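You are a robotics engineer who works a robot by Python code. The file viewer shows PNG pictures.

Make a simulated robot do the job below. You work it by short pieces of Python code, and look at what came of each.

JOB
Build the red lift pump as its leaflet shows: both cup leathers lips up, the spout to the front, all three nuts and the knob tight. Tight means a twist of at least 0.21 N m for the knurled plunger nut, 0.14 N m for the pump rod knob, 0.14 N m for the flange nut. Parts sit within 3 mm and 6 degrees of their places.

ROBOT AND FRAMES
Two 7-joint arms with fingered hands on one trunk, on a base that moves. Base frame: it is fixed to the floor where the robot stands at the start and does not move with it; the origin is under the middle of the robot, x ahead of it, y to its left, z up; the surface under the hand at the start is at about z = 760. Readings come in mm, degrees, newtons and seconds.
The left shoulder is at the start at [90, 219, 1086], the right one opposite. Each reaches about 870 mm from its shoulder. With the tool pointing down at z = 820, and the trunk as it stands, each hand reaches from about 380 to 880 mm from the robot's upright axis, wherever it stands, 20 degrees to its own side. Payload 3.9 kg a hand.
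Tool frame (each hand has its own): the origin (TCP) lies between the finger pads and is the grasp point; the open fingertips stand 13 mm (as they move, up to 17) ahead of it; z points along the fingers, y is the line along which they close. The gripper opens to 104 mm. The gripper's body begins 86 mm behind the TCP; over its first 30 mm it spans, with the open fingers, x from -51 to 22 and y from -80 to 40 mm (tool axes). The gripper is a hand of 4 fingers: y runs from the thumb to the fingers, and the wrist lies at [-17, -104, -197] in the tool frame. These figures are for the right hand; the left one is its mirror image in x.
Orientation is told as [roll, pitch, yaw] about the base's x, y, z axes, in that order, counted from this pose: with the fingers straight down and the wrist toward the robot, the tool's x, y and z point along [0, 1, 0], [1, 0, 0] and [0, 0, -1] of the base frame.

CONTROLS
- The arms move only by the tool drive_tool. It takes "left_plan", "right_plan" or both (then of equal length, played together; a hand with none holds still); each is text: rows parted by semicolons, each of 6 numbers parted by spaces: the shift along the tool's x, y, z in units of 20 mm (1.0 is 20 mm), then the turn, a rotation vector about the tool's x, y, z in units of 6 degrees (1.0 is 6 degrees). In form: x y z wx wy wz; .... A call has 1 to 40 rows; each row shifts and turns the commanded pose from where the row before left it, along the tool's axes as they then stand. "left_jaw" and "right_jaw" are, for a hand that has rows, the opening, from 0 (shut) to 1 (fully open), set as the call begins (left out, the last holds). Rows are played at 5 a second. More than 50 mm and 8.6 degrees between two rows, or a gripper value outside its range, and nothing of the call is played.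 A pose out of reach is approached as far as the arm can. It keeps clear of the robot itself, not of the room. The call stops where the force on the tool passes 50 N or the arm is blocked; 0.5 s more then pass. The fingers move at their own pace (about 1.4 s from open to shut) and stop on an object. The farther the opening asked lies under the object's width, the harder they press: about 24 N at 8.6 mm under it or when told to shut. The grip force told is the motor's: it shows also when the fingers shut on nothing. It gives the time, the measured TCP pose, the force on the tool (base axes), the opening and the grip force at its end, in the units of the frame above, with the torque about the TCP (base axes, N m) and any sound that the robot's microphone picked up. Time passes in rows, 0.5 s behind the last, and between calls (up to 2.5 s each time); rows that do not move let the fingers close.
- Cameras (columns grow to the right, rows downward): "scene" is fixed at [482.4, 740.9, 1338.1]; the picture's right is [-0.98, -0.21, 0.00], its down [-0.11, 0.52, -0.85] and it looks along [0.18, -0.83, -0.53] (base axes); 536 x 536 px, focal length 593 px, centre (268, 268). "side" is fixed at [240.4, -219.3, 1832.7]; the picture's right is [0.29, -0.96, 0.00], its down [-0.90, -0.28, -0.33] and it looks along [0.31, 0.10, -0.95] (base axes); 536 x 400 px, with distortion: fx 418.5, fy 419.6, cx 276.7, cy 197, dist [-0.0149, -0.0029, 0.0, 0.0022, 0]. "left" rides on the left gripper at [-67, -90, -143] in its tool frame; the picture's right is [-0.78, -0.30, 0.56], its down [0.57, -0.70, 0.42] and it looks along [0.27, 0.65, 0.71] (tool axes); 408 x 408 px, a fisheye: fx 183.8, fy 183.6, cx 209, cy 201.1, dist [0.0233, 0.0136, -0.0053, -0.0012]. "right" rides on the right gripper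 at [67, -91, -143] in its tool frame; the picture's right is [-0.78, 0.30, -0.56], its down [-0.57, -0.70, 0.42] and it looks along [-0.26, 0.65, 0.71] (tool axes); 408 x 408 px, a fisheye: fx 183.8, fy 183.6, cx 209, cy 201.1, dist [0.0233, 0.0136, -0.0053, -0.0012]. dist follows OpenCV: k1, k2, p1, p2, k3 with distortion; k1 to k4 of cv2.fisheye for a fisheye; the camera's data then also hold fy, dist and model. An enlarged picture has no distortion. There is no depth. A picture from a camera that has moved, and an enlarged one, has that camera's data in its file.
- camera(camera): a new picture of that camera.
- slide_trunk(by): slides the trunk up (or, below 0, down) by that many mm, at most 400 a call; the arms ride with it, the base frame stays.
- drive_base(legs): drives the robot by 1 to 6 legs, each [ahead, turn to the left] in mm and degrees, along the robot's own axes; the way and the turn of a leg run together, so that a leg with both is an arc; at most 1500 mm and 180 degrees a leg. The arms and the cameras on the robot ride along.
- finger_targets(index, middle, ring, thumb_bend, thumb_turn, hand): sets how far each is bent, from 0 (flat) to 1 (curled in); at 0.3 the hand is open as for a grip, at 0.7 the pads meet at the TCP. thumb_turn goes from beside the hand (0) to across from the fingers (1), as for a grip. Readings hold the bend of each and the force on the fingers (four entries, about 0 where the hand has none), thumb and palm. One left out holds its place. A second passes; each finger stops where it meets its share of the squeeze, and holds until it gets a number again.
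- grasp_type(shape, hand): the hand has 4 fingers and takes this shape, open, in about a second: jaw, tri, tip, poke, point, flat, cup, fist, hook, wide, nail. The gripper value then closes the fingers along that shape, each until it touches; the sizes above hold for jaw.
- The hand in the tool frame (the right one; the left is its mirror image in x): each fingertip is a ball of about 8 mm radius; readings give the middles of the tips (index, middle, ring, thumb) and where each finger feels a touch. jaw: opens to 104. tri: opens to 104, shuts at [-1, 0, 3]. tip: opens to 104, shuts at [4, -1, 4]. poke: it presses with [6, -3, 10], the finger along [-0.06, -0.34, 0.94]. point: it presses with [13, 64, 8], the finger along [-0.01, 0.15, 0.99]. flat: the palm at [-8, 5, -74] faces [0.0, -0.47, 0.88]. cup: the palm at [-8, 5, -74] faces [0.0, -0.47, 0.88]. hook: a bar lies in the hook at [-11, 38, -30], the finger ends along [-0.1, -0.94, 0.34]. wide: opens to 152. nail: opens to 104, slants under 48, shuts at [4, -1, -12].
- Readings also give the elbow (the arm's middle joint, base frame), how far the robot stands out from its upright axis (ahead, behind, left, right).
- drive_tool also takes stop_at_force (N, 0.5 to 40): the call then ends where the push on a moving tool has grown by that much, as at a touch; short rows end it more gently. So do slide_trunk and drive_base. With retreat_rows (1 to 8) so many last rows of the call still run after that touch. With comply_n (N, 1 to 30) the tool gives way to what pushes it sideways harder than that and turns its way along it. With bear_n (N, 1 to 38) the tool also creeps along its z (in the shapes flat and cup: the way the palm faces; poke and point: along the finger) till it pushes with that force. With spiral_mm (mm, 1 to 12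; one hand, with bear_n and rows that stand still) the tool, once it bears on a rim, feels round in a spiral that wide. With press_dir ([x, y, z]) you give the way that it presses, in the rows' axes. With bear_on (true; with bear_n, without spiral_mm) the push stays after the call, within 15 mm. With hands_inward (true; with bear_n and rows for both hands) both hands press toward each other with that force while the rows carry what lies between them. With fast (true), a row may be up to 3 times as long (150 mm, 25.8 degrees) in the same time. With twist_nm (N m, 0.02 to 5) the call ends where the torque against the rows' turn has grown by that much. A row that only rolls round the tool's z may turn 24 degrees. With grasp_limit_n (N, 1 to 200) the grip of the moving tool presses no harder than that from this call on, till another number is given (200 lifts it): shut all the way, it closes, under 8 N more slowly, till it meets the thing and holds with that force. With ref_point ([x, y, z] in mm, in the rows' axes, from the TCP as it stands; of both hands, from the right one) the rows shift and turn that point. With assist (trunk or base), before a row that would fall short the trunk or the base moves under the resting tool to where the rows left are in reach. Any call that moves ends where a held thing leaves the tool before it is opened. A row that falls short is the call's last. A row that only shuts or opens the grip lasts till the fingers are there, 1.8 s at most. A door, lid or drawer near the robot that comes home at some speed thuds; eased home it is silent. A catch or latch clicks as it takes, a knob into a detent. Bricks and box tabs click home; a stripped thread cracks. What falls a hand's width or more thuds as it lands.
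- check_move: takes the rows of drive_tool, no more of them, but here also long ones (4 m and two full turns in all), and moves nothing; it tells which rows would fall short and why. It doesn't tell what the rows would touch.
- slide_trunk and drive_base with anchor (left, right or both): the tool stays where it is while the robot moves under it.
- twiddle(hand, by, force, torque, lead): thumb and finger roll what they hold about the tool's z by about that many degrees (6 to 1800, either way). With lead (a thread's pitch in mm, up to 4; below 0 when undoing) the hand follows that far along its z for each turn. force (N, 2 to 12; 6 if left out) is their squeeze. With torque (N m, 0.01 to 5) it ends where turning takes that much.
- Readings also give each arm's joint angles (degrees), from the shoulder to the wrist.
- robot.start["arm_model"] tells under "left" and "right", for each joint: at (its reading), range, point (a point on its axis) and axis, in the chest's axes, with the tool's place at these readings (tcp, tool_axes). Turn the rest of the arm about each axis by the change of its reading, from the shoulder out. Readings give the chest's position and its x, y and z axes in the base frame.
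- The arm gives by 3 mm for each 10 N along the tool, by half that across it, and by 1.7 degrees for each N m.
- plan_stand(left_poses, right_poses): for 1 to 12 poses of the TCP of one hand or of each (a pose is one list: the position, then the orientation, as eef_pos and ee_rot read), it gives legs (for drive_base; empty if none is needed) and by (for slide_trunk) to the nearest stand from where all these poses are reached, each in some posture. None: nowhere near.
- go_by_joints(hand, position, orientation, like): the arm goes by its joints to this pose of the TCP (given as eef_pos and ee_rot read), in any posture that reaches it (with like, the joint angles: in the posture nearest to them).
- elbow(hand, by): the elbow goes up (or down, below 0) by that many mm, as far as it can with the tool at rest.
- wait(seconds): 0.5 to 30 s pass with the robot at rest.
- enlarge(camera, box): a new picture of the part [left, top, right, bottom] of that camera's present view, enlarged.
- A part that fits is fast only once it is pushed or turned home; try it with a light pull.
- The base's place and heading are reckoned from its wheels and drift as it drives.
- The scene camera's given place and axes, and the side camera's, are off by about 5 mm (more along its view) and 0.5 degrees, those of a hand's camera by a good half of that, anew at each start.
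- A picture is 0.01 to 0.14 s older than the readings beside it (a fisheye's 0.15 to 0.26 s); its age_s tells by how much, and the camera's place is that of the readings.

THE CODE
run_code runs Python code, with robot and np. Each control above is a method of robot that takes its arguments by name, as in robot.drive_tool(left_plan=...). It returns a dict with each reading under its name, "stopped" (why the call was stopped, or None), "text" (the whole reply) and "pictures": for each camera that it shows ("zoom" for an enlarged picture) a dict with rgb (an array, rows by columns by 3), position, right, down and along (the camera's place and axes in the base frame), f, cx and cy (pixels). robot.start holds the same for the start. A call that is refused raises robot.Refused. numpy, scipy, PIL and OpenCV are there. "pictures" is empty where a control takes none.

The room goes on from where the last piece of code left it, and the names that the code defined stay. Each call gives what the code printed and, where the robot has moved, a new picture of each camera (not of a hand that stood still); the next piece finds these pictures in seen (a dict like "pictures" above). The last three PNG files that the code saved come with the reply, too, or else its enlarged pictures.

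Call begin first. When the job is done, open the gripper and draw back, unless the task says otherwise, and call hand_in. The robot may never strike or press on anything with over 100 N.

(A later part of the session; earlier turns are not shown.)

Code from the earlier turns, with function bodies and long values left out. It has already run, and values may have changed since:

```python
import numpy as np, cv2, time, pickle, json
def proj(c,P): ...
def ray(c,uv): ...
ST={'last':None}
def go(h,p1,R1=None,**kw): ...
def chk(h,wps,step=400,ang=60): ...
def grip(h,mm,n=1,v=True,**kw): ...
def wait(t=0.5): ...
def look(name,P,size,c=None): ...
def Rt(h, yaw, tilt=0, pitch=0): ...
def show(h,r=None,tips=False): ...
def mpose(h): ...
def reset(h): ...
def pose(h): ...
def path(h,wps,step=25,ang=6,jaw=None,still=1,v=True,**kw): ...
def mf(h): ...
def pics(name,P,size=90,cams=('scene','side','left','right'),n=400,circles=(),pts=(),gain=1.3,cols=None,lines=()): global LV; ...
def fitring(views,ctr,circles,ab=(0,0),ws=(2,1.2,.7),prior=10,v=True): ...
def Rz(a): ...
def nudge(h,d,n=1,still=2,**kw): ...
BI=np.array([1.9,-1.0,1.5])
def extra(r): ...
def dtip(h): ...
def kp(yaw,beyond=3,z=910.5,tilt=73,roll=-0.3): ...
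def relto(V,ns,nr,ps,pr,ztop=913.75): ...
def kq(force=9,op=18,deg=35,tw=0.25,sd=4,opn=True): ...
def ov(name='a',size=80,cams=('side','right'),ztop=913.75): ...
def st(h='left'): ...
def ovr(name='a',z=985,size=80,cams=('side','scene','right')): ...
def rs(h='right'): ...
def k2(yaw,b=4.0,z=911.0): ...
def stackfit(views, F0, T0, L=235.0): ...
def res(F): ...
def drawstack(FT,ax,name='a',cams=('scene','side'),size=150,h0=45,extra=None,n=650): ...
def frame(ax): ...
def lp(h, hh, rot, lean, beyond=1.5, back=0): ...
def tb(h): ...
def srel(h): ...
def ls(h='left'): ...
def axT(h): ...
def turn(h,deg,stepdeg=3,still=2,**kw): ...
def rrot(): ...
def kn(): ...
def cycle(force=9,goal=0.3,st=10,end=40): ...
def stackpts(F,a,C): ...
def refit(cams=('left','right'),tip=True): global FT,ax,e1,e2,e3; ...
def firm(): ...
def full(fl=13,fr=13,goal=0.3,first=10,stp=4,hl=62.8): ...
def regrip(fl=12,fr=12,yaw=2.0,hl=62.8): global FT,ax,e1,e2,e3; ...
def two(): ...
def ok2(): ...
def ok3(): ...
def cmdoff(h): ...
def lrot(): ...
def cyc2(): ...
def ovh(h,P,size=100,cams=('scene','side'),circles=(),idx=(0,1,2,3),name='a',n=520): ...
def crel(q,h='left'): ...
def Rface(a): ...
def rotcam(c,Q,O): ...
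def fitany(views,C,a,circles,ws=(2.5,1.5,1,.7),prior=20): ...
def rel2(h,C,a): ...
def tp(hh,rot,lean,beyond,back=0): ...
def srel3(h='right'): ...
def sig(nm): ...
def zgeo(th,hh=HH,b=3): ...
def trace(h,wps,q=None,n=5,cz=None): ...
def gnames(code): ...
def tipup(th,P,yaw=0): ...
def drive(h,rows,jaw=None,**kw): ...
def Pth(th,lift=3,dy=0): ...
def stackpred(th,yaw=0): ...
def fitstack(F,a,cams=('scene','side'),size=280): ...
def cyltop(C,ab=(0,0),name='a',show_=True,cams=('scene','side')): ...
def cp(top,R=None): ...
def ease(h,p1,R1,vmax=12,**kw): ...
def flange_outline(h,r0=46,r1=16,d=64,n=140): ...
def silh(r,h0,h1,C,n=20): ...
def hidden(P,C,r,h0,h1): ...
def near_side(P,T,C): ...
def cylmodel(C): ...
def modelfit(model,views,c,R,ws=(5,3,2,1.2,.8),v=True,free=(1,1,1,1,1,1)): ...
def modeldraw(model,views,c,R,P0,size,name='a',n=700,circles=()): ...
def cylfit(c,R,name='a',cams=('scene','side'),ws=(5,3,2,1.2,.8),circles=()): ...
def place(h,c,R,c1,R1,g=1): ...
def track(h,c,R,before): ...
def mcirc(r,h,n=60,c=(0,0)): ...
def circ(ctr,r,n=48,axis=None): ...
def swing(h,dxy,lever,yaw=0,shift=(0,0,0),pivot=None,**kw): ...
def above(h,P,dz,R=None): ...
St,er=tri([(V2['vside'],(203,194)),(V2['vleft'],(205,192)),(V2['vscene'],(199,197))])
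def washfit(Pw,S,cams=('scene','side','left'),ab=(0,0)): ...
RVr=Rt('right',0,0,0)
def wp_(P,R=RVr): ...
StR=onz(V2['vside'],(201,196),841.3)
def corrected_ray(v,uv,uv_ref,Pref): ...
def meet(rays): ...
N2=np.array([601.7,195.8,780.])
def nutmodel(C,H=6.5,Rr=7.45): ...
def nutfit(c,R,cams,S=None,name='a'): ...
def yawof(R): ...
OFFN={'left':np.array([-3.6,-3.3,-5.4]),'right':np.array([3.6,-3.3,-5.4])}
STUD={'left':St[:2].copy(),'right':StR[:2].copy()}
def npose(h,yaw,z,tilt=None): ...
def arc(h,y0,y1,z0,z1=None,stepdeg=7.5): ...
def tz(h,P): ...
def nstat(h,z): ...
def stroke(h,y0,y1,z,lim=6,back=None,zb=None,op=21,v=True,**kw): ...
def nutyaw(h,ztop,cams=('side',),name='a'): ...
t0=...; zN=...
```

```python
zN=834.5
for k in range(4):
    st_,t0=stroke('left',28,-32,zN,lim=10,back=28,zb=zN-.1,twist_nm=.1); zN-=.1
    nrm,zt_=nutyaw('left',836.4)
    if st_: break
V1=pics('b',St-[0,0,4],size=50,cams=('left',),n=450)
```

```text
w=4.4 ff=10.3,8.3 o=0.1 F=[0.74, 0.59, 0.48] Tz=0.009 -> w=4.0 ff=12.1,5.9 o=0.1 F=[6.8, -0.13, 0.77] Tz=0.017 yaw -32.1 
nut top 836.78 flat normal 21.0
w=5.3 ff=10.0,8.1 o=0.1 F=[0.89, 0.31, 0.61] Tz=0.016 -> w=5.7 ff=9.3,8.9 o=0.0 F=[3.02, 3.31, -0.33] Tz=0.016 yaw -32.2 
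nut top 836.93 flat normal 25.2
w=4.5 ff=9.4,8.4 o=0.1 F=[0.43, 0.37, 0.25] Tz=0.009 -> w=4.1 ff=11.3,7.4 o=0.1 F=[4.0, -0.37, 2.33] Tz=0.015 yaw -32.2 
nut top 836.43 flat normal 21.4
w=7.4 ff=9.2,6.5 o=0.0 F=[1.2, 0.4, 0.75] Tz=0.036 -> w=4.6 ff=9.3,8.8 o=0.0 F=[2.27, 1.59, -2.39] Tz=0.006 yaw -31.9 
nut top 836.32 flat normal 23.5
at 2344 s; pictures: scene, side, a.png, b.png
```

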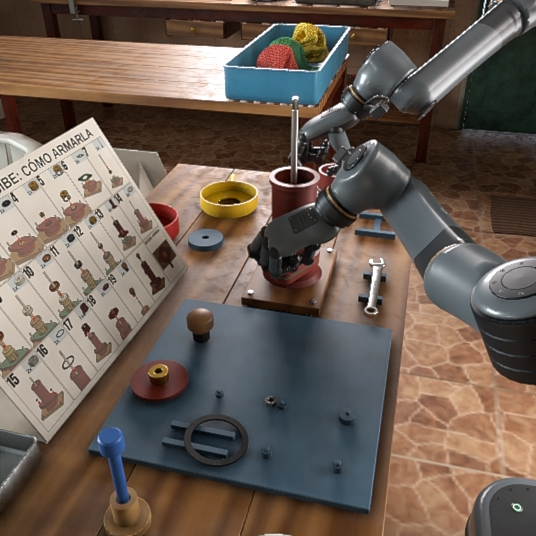

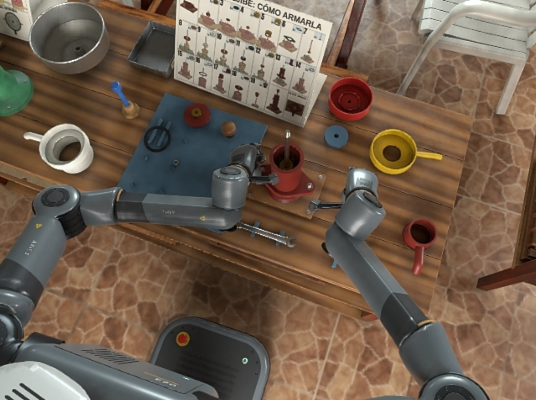

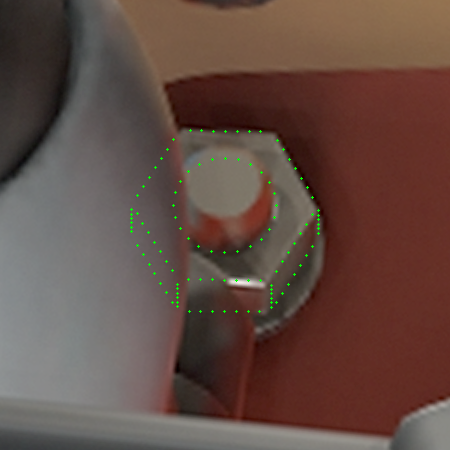

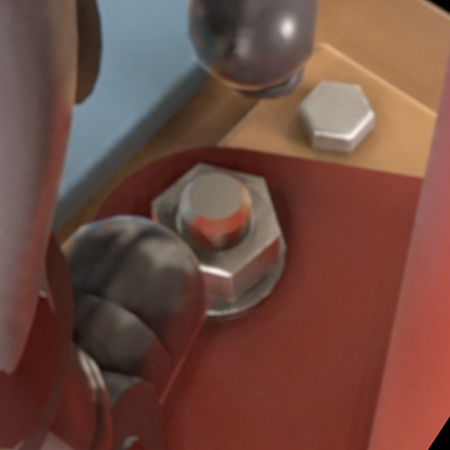

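```python
for k in range(4):
    st_,t0=stroke('left',28,-32,zN,lim=10,back=28,zb=zN-.15,twist_nm=.1); zN-=.15
    nrm,zt_=nutyaw('left',835.8)
    if st_ or abs(nrm-22)>8: break
V1=pics('b',St-[0,0,4],size=50,cams=('left',),n=450)
```

```text
w=4.0 ff=9.9,8.6 o=0.0 F=[0.5, 0.54, 0.2] Tz=0.05 -> w=3.7 ff=13.0,7.6 o=0.0 F=[5.72, -1.44, 1.64] Tz=0.034 yaw -32.0 
nut top 836.0 flat normal 22.6
w=6.0 ff=9.8,6.5 o=0.0 F=[1.37, -0.04, 1.13] Tz=0.023 -> w=6.1 ff=9.1,9.2 o=0.1 F=[3.52, 2.03, 0.55] Tz=0.008 yaw -31.9 
nut top 836.07 flat normal 24.9
w=4.8 ff=9.8,8.1 o=0.1 F=[0.83, 0.38, 0.3] Tz=0.028 -> w=2.4 ff=9.8,7.1 o=0.1 F=[2.33, -0.51, 3.71] Tz=0.009 yaw -32.1 
nut top 836.06 flat normal 38.9
at 2370 s; pictures: scene, side, a.png, b.png
```

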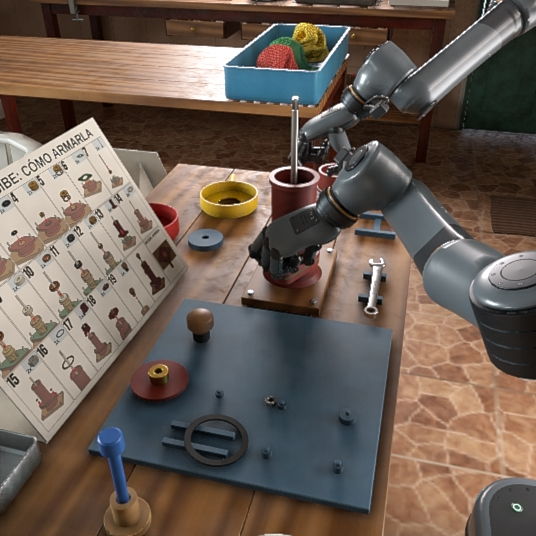

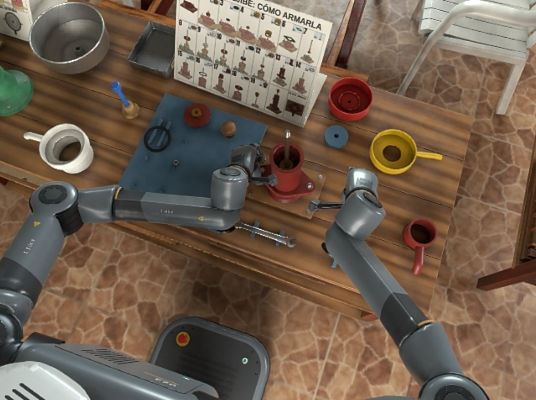

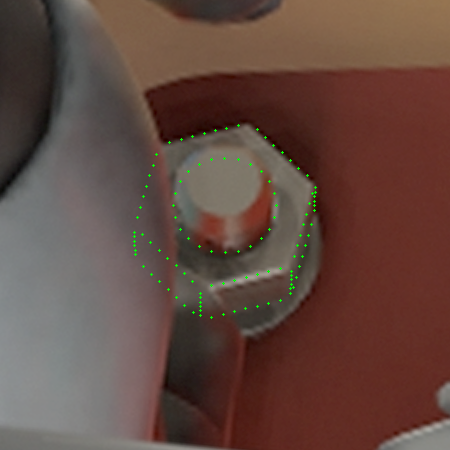

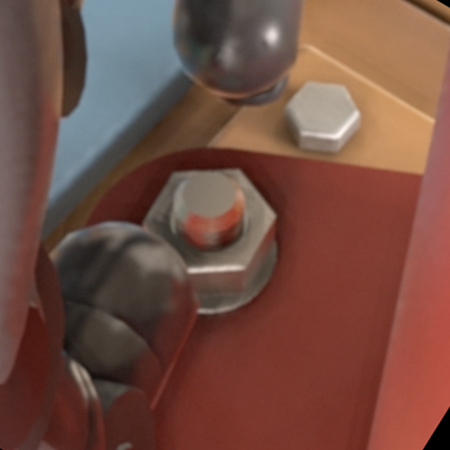

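```python
p_,R_=pose('left')
path('left',[(p_+[0,3,25],R_),(p_+[-10,60,60],R_),(p_+[-40,160,110],R_)],step=12)
nutyaw('left',835.8,cams=('scene','side')); V1=pics('b',St-[0,0,8],size=30,cams=('scene','side'),n=600)
Vs=[look(k,St,50) for k in ('scene','side')]; print(fitring(Vs,np.r_[St[:2],829.7],[(8,0)],ws=(1,.7,.5),prior=.5))
```

```text
l t=2374.1 p=[591.0, 116.4, 934.8] rpy=[-18.2, -0.2, 27.8] F=[0.8, 0.3, 0.1] T=[0.01, 0.02, 0.02] w=22.2 g=0.1 ff=[0.0, 0.1, 0.0, 0.0, 0.0, 0.1] j4:20
nut top 836.2 flat normal 15.0
ring [630.41 -47.55 829.29  -0.01  -0.  ] n 43 med 0.07
[630.41 -47.55 829.29  -0.01  -0.  ]
at 2374 s; pictures: scene, left, side, a.png, b.png
```

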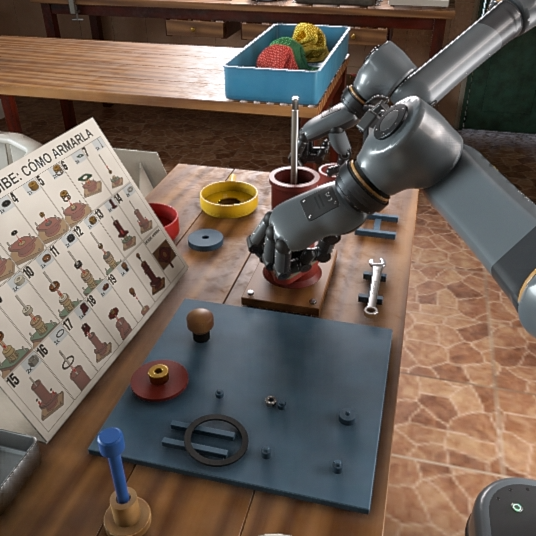

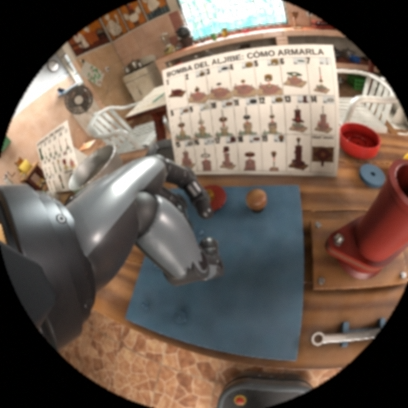

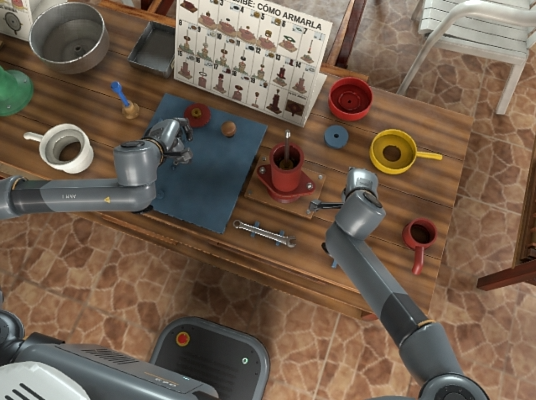

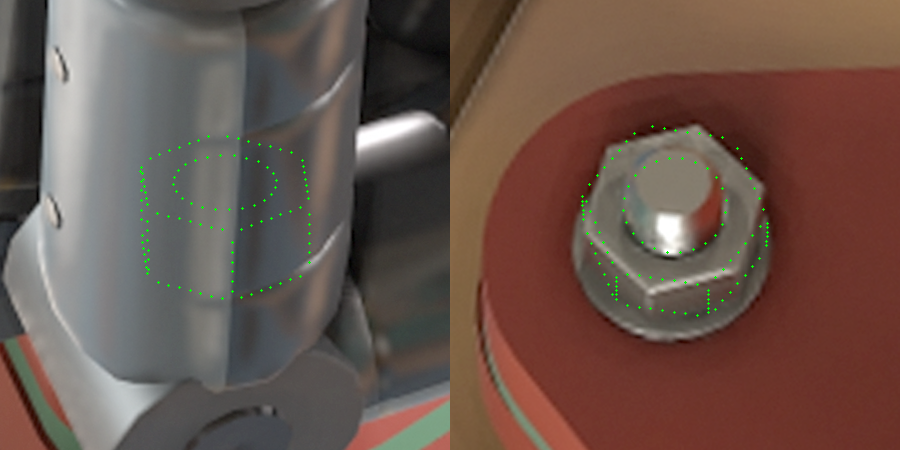

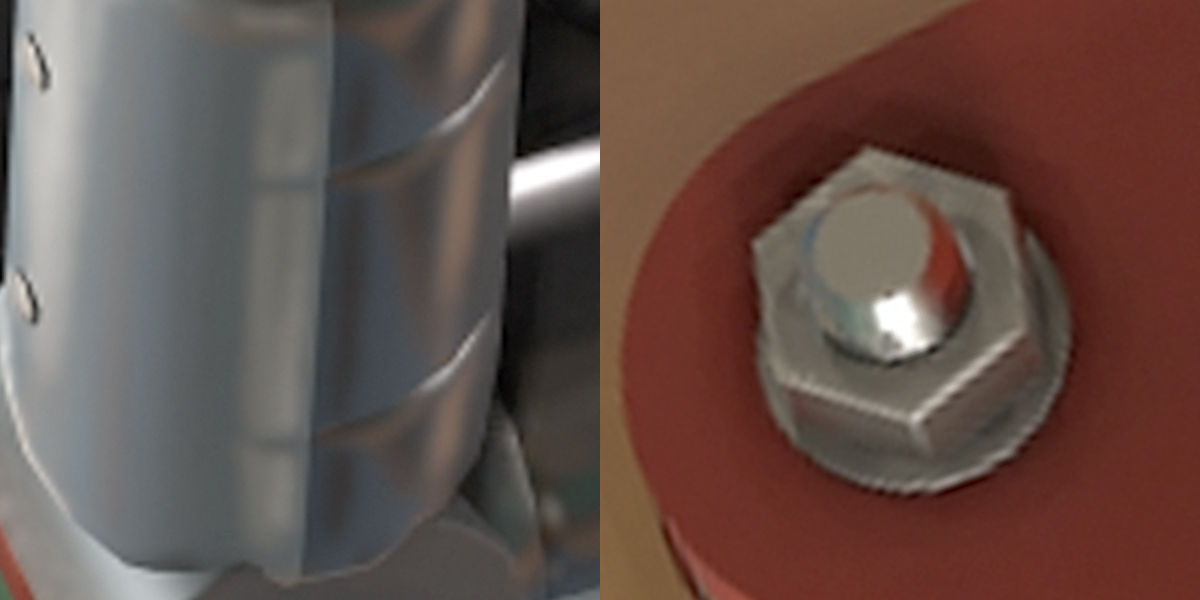

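```python
go('left',np.array([720,130,900.]),Rt('left',10,0,0),step=20)
V1=pics('b',St-[0,0,8],size=30,cams=('scene','left'),n=600)
print(ST['last']['left_joint angles'])
```

```text
l t=2376.2 p=[718.3, 131.2, 901.2] rpy=[0.1, 0.1, 10.0] F=[0.4, 0.5, 0.0] T=[-0.01, -0.02, 0.0] w=22.2 g=0.1 ff=[0.0, 0.0, 0.0, 0.1, 0.1, 0.1] j6:45
[69.7, 46.1, -69.8, 85.9, 47.2, -69.6, 70.7]
at 2376 s; pictures: scene, left, side, b.png
```

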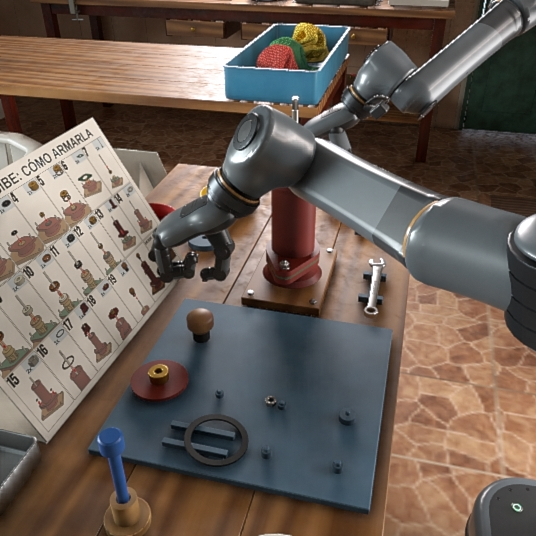

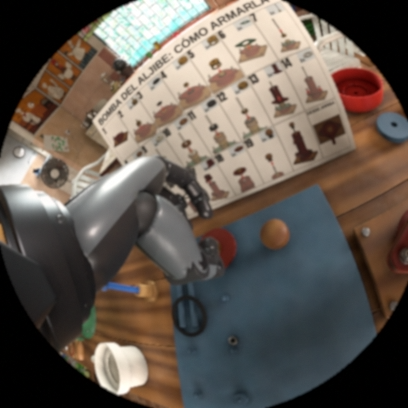

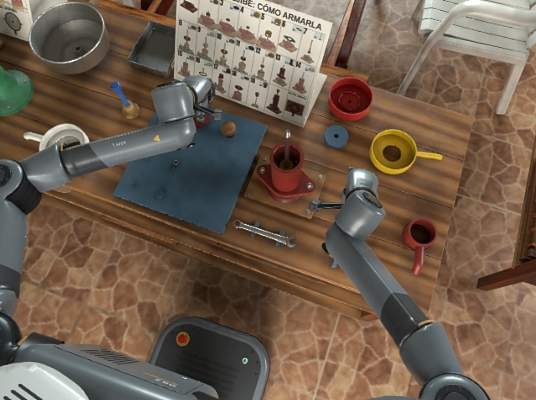

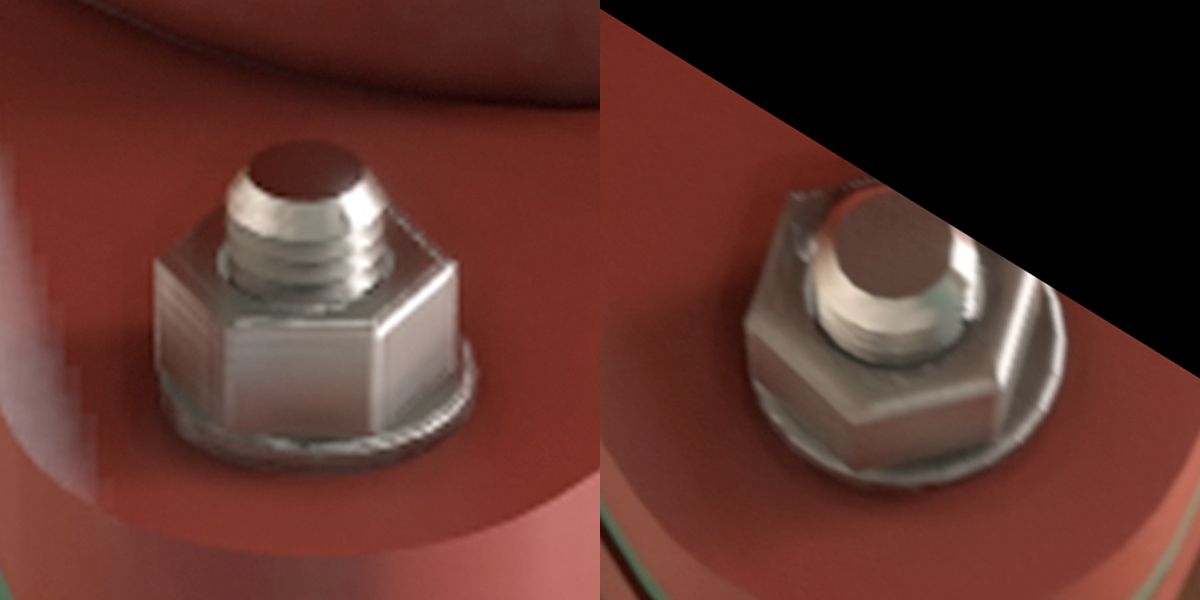

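```python
wl=[(np.array([610,300,950.]),Rt('left',10,0,0)),(np.array([520,520,960.]),Rt('left',35,0,0)),(np.array([330,740,920.]),Rt('left',60,0,0))]
assert 'every row' in chk('left',wl); path('left',wl,step=30); print(ST['last']['left_joint angles'],ST['last']['left_elbow'])
reset('right'); RN2=Rt('right',84,0,0)
def nab(h,P,z,R): return np.r_[P[:2],z]-BI-R@OFFN[h],R
OFFN['right']=np.array([3.8,-2.2,-5.4])
wr=[(np.array([530,-230,885.]),RVr),(np.array([508,-110,885.]),RVr),(np.array([515,0,885.]),Rt('right',10,0,0)),(np.array([570,120,880.]),Rt('right',50,0,0)),nab('right',N2,840,RN2),nab('right',N2,790,RN2),nab('right',N2,778,RN2)]
t_=chk('right',wr); print(t_); assert 'every row' in t_
path('right',wr[:5],step=25); go('right',*wr[5],step=10,stop_at_force=3,still=3)
p_,R_=pose('right'); print(p_-wr[5][0])
nudge('right',wr[6][0]-p_,n=4,still=3,stop_at_force=2); print(pose('right')[0]-wr[6][0]); show('right')
ovh('right',N2,size=70,cams=('scene','side','right'),circles=[(N2,6.5)],idx=(0,3))
```

```text
l t=2381.7 p=[331.8, 739.6, 919.2] rpy=[0.0, -0.3, 59.6] F=[0.2, 0.1, 0.4] T=[0.03, 0.01, 0.02] w=22.2 g=0.0 ff=[0.1, 0.1, 0.0, 0.1, 0.1, 0.0] j2:15
[38.5, 132.1, -85.1, 106.5, 73.7, -25.3, 73.3] [28.7, 462.8, 1289.5]
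every row is in reach
right fingertips at the last pose, as now bent (base frame): [[596.0, 217.0, 782.0], [613.0, 193.0, 817.0], [632.0, 187.0, 825.0], [599.0, 176.0, 784.0]]
r t=2387.7 p=[604.2, 195.8, 833.8] rpy=[0.1, -0.2, 84.0] F=[-0.1, -0.3, -1.0] T=[-0.04, 0.01, 0.0] w=24.0 g=0.1 ff=[0.1, 0.0, 0.1, 0.0, 0.0, 0.0] j2:32
r t=2390.4 p=[601.5, 199.5, 782.8] rpy=[0.0, -0.2, 83.9] F=[-0.3, -0.2, 0.3] T=[0.0, -0.03, 0.01] w=24.0 g=0.0 ff=[0.0, 0.1, 0.0, 0.1, 0.0, 0.0] j2:26
[-1.    0.39 -0.13]
[ 0.09 -0.17  0.1 ]
r t=2392.1 p=[604.1, 198.1, 771.4] rpy=[0.0, -0.2, 83.9] F=[0.5, 0.6, 1.1] T=[0.03, -0.03, -0.02] w=24.0 g=0.2 ff=[0.0, 0.0, 0.0, 0.0, 0.0, 0.1] j2:24
at 2392 s; pictures: scene, right, left, side, a.png
```

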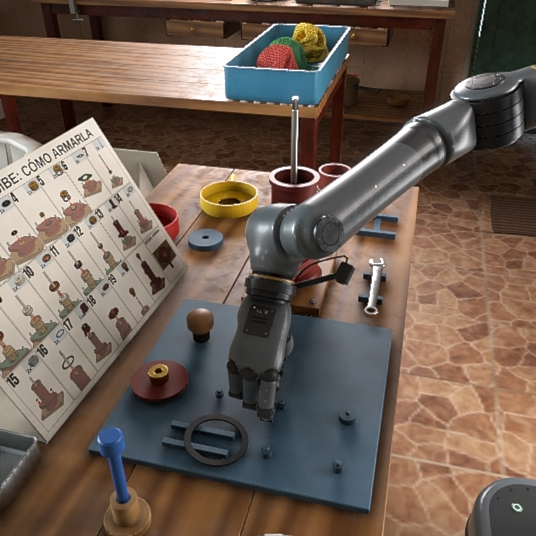

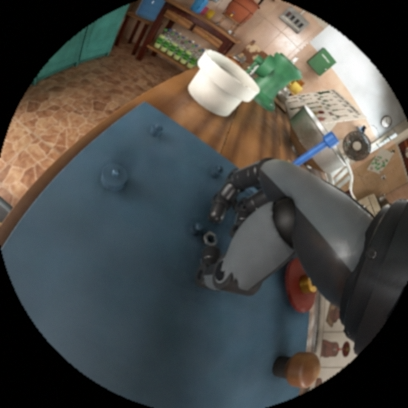

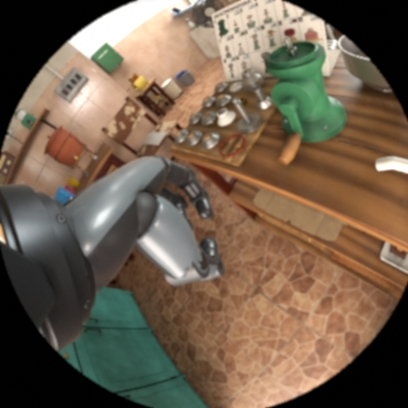

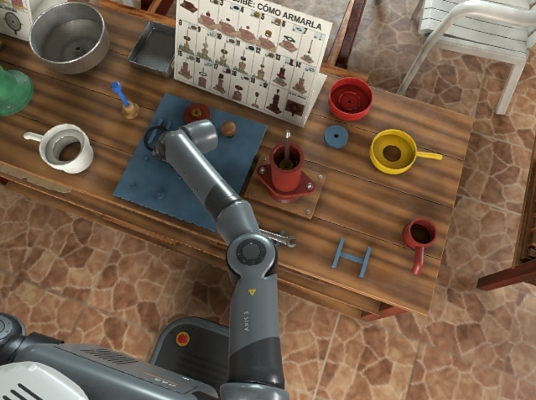

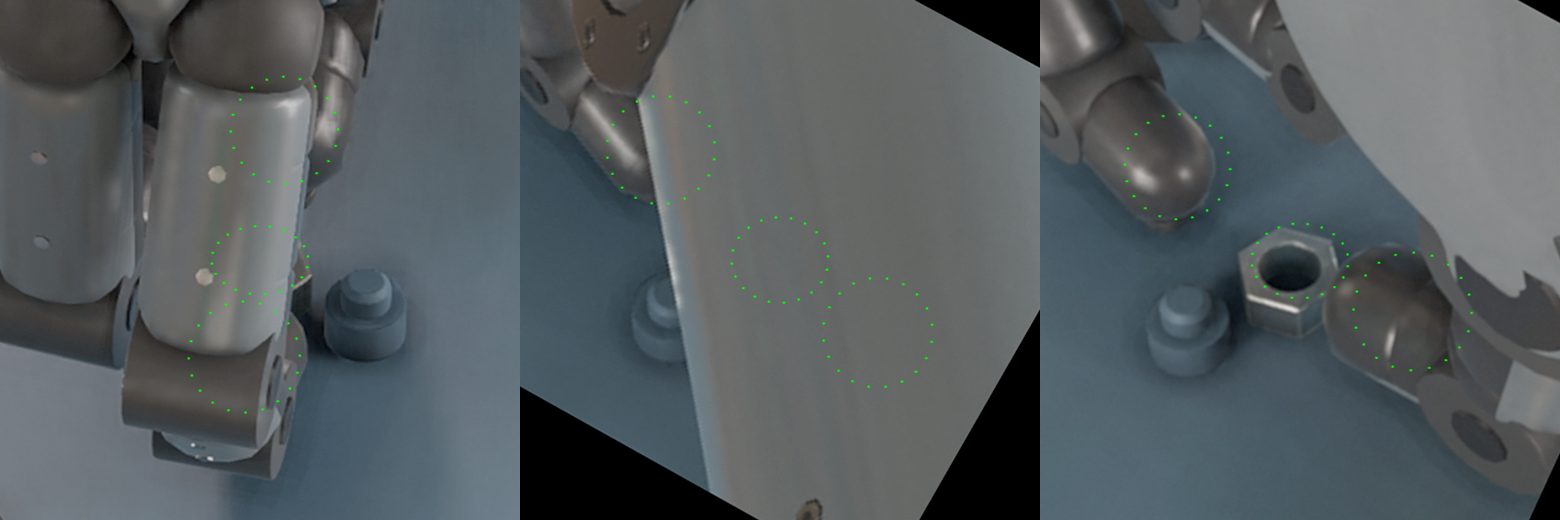

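```python
grip('right',0,n=8,grasp_limit_n=5); print(ST['last'].get('right_touch'))
reset('right'); nudge('right',(0,0,24),n=3,still=3); show('right',tips=True); print(ST['last'].get('right_touch'))
assert ST['last']['right_gripper_width']>3 and ST['last']['right_finger forces'][4]>2
wr=[nab('right',N2,870,RN2),(np.array([570,120,880.]),Rt('right',40,0,0)),(np.array([560,30,880.]),Rt('right',0,10,0))]
path('right',wr,step=20,still=4)
p_,R_=pose('right'); Pw=p_+BI+R_@np.array([3.8,-3,-6.5])
V1=pics('a',Pw,size=40,cams=('scene','side','right'),n=500,circles=[(Pw,6.5),(Pw,4.2)])
```

```text
r t=2394.8 p=[604.2, 198.1, 771.8] rpy=[0.0, -0.2, 83.9] F=[0.6, 0.3, 1.4] T=[0.01, 0.01, -0.03] w=5.0 g=4.9 ff=[5.0, 0.0, 0.1, 0.1, 4.9, 0.0] j2:24
   tips=[[9.1, 8.6, -11.8], [-11.1, -2.1, -55.3], [-30.3, -4.9, -62.3], [-0.6, -14.8, -13.6]] bend=[0.75, 1.0, 1.0, 0.5, 1.0]
[[3.4, 3.4, -3.9], None, None, [1.2, -10.8, -5.0]]
r t=2396.1 p=[603.9, 199.5, 795.0] rpy=[0.0, -0.2, 83.9] F=[-0.5, -0.1, -2.0] T=[0.01, 0.04, 0.01] w=4.9 g=5.1 ff=[4.8, 0.1, 0.0, 0.0, 4.9, 0.0] j2:27
   tips=[[9.1, 8.6, -11.8], [-11.1, -2.1, -55.3], [-30.3, -4.9, -62.3], [-0.6, -14.8, -13.6]] bend=[0.75, 1.0, 1.0, 0.5, 1.0]
[[3.6, 3.0, -4.0], None, None, [0.8, -9.9, -4.6]]
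r t=2400.8 p=[559.4, 30.0, 879.5] rpy=[9.6, 0.0, 0.1] F=[-0.6, 0.4, -0.4] T=[-0.02, 0.01, -0.01] w=4.9 g=4.9 ff=[4.9, 0.0, 0.1, 0.1, 4.7, 0.1] j4:28
at 2401 s; pictures: scene, right, side, a.png
```

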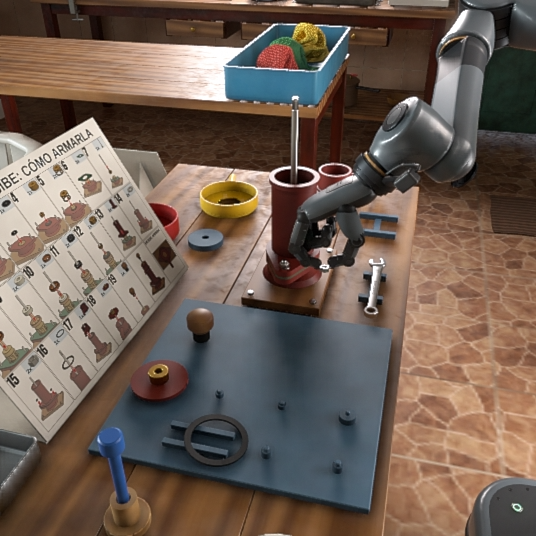

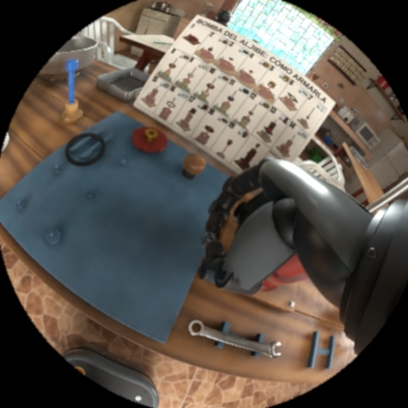

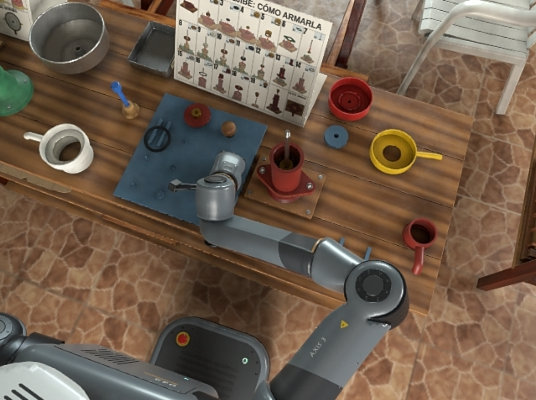

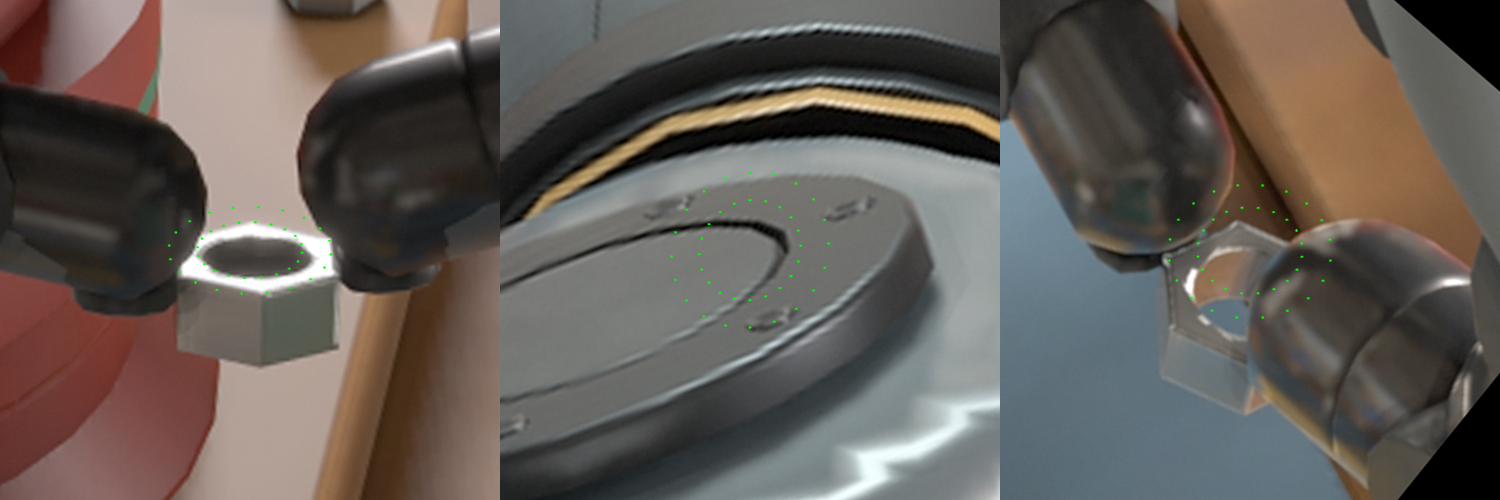

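```python
pS,RS=p_.copy(),R_.copy(); VS=V1
offw=np.array([3.8,-3,-6.5])+R_.T@BI
RVt=Rt('right',0,2,0)
wr=[(np.array([515,-10,885.]),RVr),(np.array([508,-110,885.]),RVr),(np.array([530,-230,885.]),RVr),wp_(StR+[-10,-50,35],RVt),wp_(StR+[0,-15,14],RVt)]
t_=chk('right',wr+[wp_(StR)]); print(t_); assert 'every row' in t_
path('right',wr,step=20,still=4)
V3=pics('a',StR+[0,-8,6],size=50,cams=('side','right'),n=600,circles=[(StR,3.3),(pose('right')[0]+pose('right')[1]@offw,4.1)])
```

```text
every row is in reach
right fingertips at the last pose, as now bent (base frame): [[635.0, -170.0, 845.0], [625.0, -189.0, 890.0], [622.0, -208.0, 897.0], [612.0, -178.0, 847.0]]
r t=2406.7 p=[627.0, -192.7, 847.9] rpy=[1.7, -0.1, 0.3] F=[0.2, 0.0, 0.0] T=[0.03, 0.04, 0.01] w=4.9 g=4.8 ff=[4.8, 0.0, 0.0, 0.0, 4.9, 0.1] j4:33
at 2407 s; pictures: scene, right, side, a.png
```

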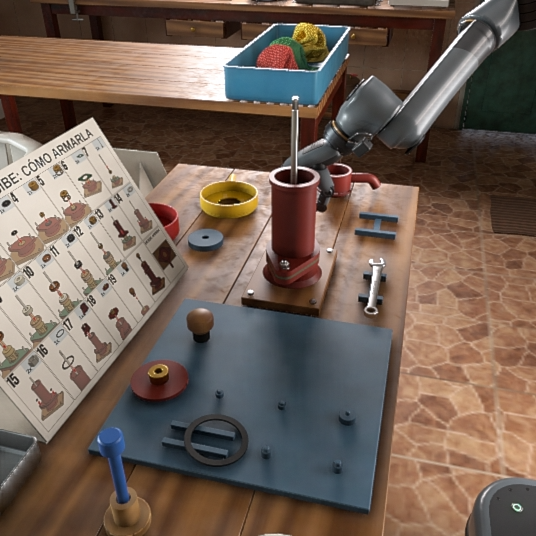

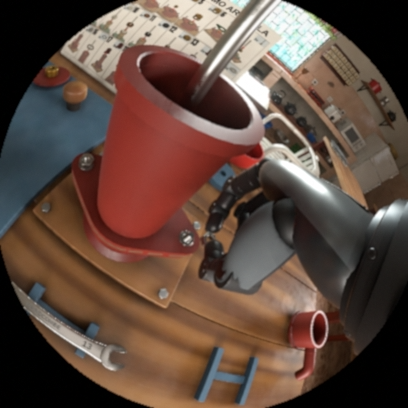

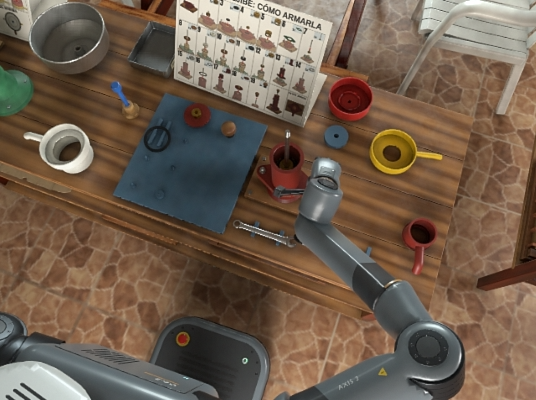

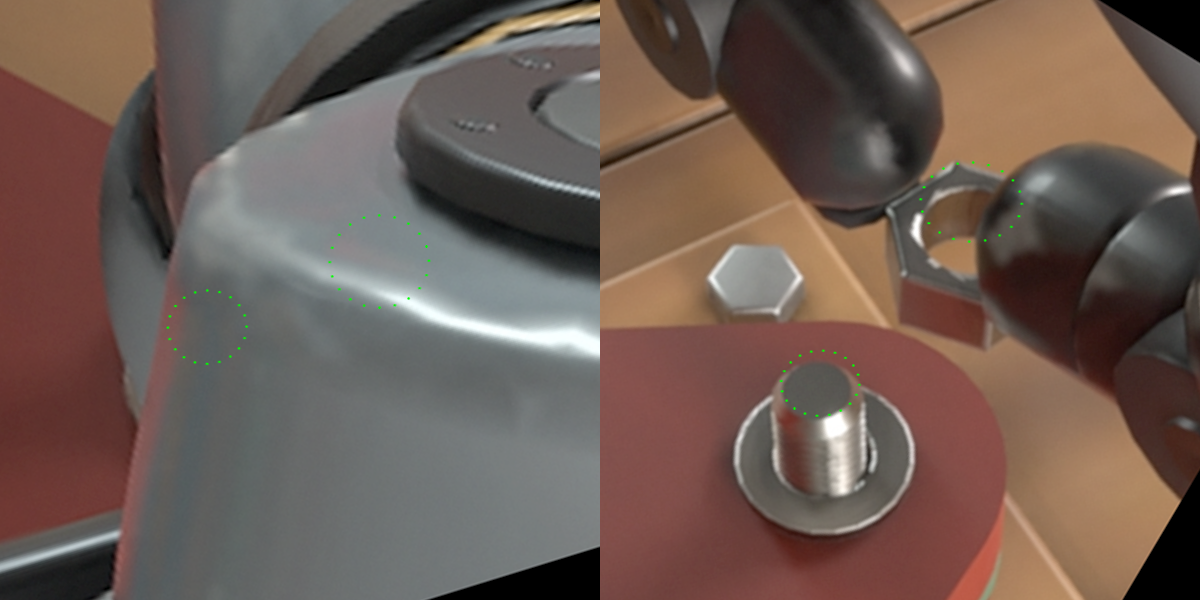

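```python
p2,R2=pose('right'); Q=R2@RS.T
d=ray(VS['vscene'],(255,258)); d=Q@d/np.linalg.norm(d); o=p2+Q@(VS['vscene']['position']-pS)
X,er=meet([(o,d),corrected_ray(V3['vright'],(368,231),(217,390),StR)]); print(X,er,p2+R2@offw)
offw=R2.T@(X-p2); print(offw)
path('right',[wp_(StR+[0,0,14],RVt),wp_(StR+[0,0,8.5],RVt)],step=5,still=4,stop_at_force=2)
Xp=pose('right')[0]+pose('right')[1]@offw
V3=pics('a',StR+[0,0,2],size=36,cams=('right',),n=700,circles=[(StR,3.1),(Xp,4.1),(StR-[0,0,12],8)]); print(Xp-StR)
```

```text
[ 624.96 -189.24  855.07] [0.52, 0.52] [ 625.84 -189.98  855.76]
[ 3.78 -1.98 -7.44]
r t=2408.7 p=[627.3, -178.6, 842.4] rpy=[2.2, 0.1, -0.2] F=[0.3, 0.3, -0.2] T=[-0.01, 0.01, -0.03] w=4.9 g=5.0 ff=[4.8, 0.0, 0.0, 0.0, 4.9, 0.0] j4:34
[-0.17 -0.01  8.57]
at 2409 s; pictures: scene, right, side, a.png
```

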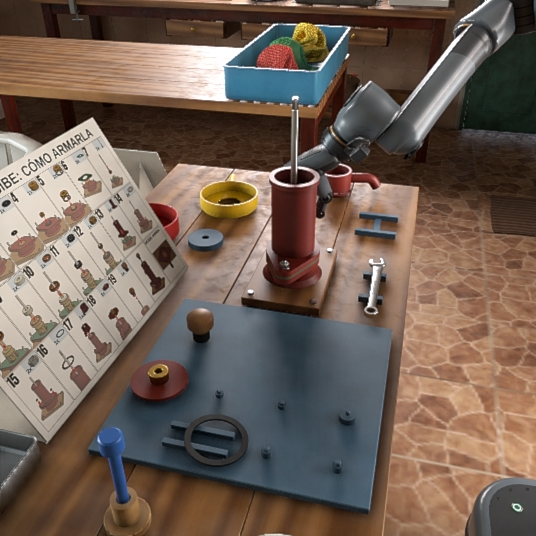

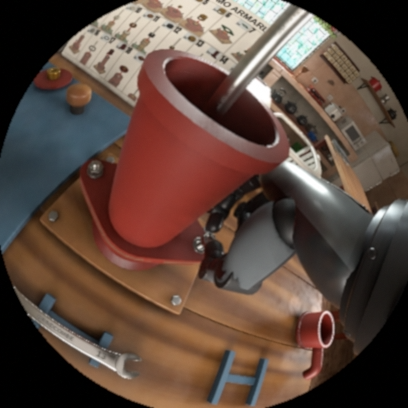

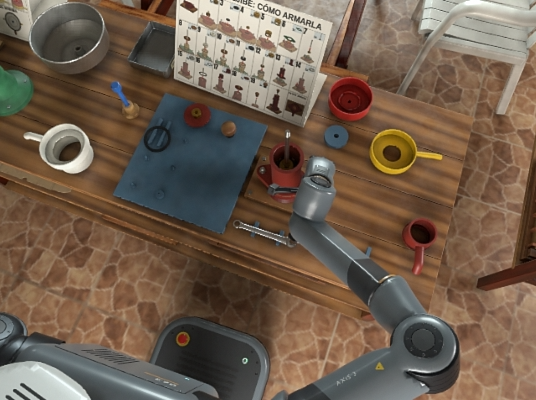

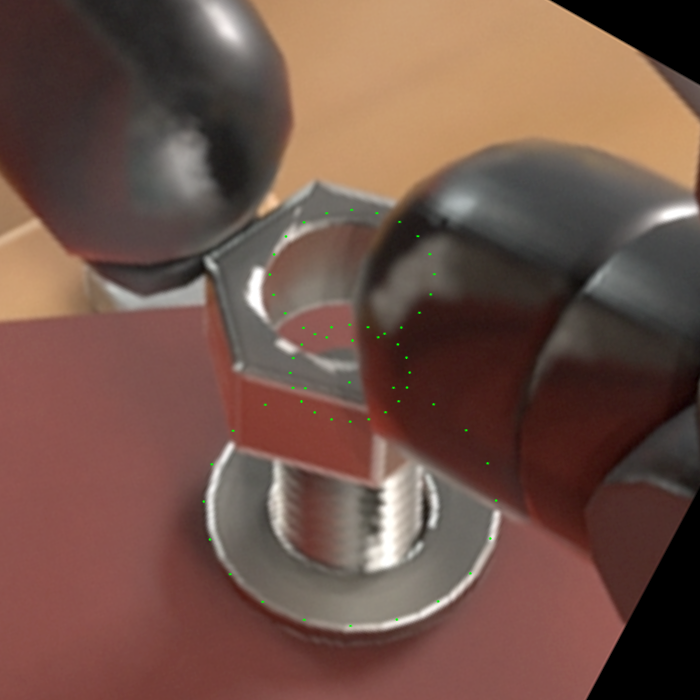

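```python
o,d=corrected_ray(V3['vright'],(343,292),(349,395),StR); X=o+d*(Xp[2]-o[2])/d[2]; print(X-StR)
nudge('right',np.r_[-(X-StR)[:2],-.5],still=2)
r=nudge('right',(0,0,-9),n=12,still=2,stop_at_force=2); show('right',tips=True); wait(.5); print(mf('right'),pose('right')[0]+pose('right')[1]@offw-StR)
V3=pics('a',StR-[0,0,3],size=36,cams=('right',),n=600)
```

```text
[0.3  0.15 8.57]
  >> stopped in row 8 (right hand): the force on the tool changed by as much as was asked; the commanded pose now lies on the row's line, as far along as the tool got
r t=2411.5 p=[627.7, -179.3, 837.9] rpy=[2.2, 0.1, -0.2] F=[-0.6, 0.7, 0.6] T=[0.02, 0.02, 0.01] w=4.9 g=4.8 ff=[4.7, 0.0, 0.1, 0.0, 4.9, 0.0] j4:34 STOP=stopped in row 8 (right hand): the force on the tool changed by as much as was asked; the commanded pose now lies on the row's line, as far along as the tool got
   tips=[[9.1, 8.6, -11.8], [-11.1, -2.1, -55.3], [-30.3, -4.9, -62.3], [1.3, -14.9, -12.8]] bend=[0.75, 1.0, 1.0, 0.5, 1.0]
[0.76, -0.25, 0.01] [-0.06 -0.71  4.18]
at 2412 s; pictures: scene, right, side, a.png
```

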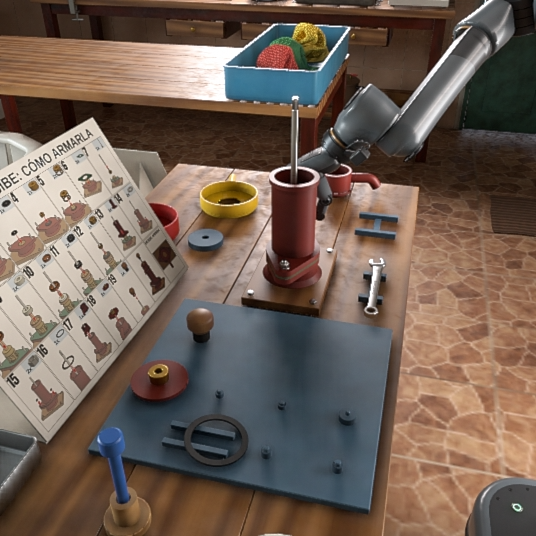

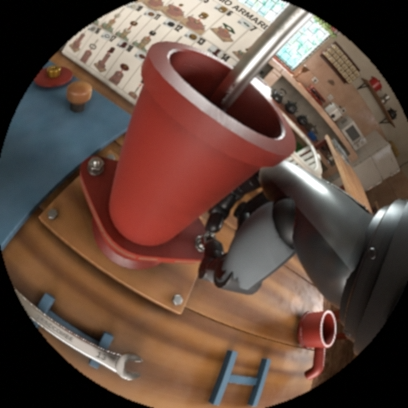

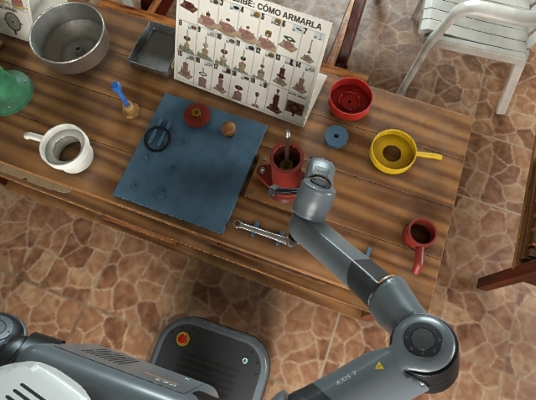

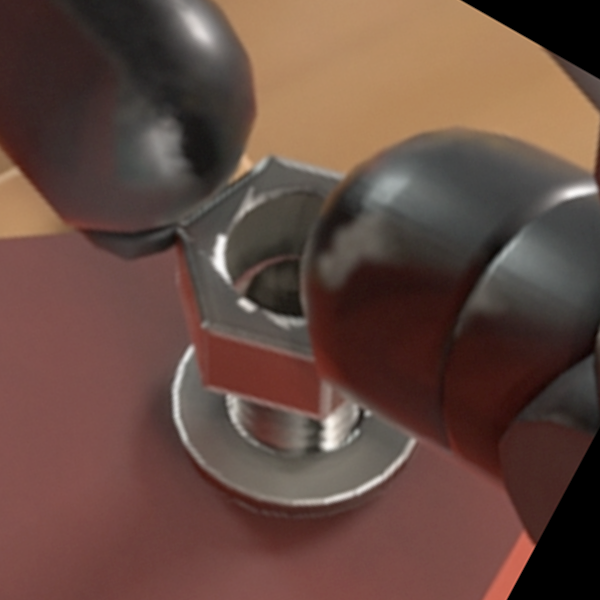

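```python
nudge('right',(.6,0,0),still=2)
r=nudge('right',(0,0,-5.5),n=10,still=2,stop_at_force=2.5); show('right',tips=True); wait(.5); print(mf('right'),pose('right')[0]+pose('right')[1]@offw-StR)
V3=pics('a',StR-[0,0,3],size=36,cams=('right',),n=600)
```

```text
>> stopped in row 11 (right hand): the force on the tool changed by as much as was asked; the commanded pose now lies on the row's line, as far along as the tool got
r t=2415.5 p=[628.2, -178.1, 832.6] rpy=[2.2, 0.1, -0.2] F=[1.4, -1.2, 0.1] T=[0.02, 0.03, 0.04] w=4.3 g=4.5 ff=[5.2, 0.0, 0.0, 0.0, 4.8, 0.0] j4:34 STOP=stopped in row 11 (right hand): the force on the tool changed by as much as was asked; the commanded pose now lies on the row's line, as far along as the tool got
   tips=[[9.1, 8.6, -11.8], [-11.1, -2.1, -55.3], [-30.3, -4.9, -62.3], [1.3, -14.9, -12.8]] bend=[0.75, 1.0, 1.0, 0.5, 1.0]
[0.92, -0.58, 0.49] [ 0.44  0.49 -1.12]
at 2416 s; pictures: scene, right, side, a.png
```

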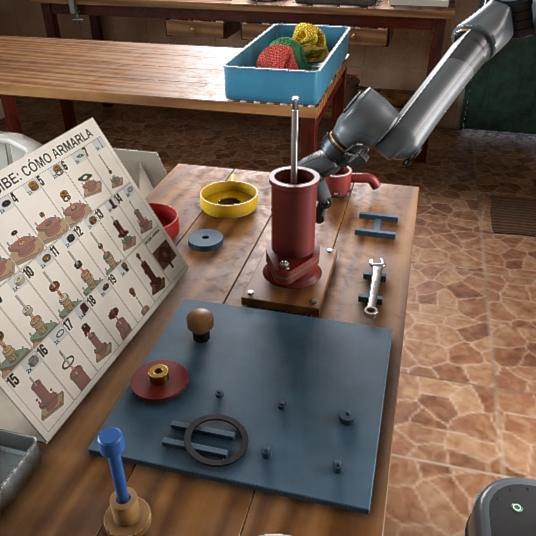

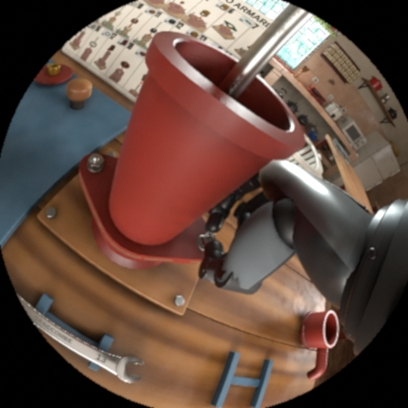

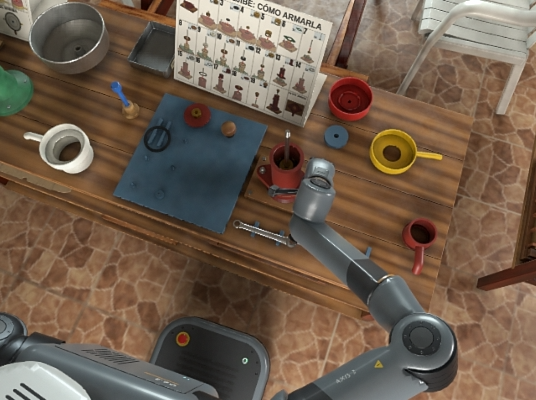

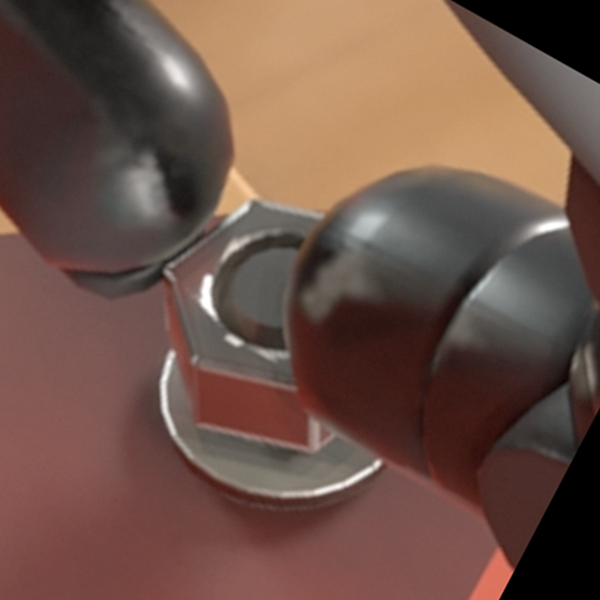

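```python
grip('right',21,n=4,v=False); reset('right')
OFFN['right']=np.array([4.2,-4.2,-5.4])
w_=[npose('right',0,848,tilt=4),npose('right',0,848),npose('right',0,838)]
t_=chk('right',w_+arc('right',0,32,837.5,stepdeg=23)+arc('right',32,-28,837.5,stepdeg=30)); print(t_); assert 'every row' in t_
path('right',w_,step=5,ang=4,still=4,stop_at_force=3); print(pose('right')[0]-w_[2][0])
nrm,zt_=nutyaw('right',840.2)
ovh('right',StR,size=70,cams=('side','right'),idx=(0,3),name='b')
```

```text
every row is in reach
right fingertips at the last pose, as now bent (base frame): [[644.0, -183.0, 844.0], [611.0, -198.0, 870.0], [599.0, -215.0, 872.0], [608.0, -173.0, 842.0]]
r t=2420.4 p=[626.8, -177.0, 830.3] rpy=[18.0, 0.0, 0.0] F=[0.3, -0.5, 0.1] T=[0.0, 0.0, 0.01] w=22.1 g=0.1 ff=[0.0, 0.0, 0.0, 0.1, 0.0, 0.1] j4:36
[-0.7  -0.32  0.13]
nut top 840.34 flat normal 6.1
at 2420 s; pictures: scene, right, side, a.png, b.png
```

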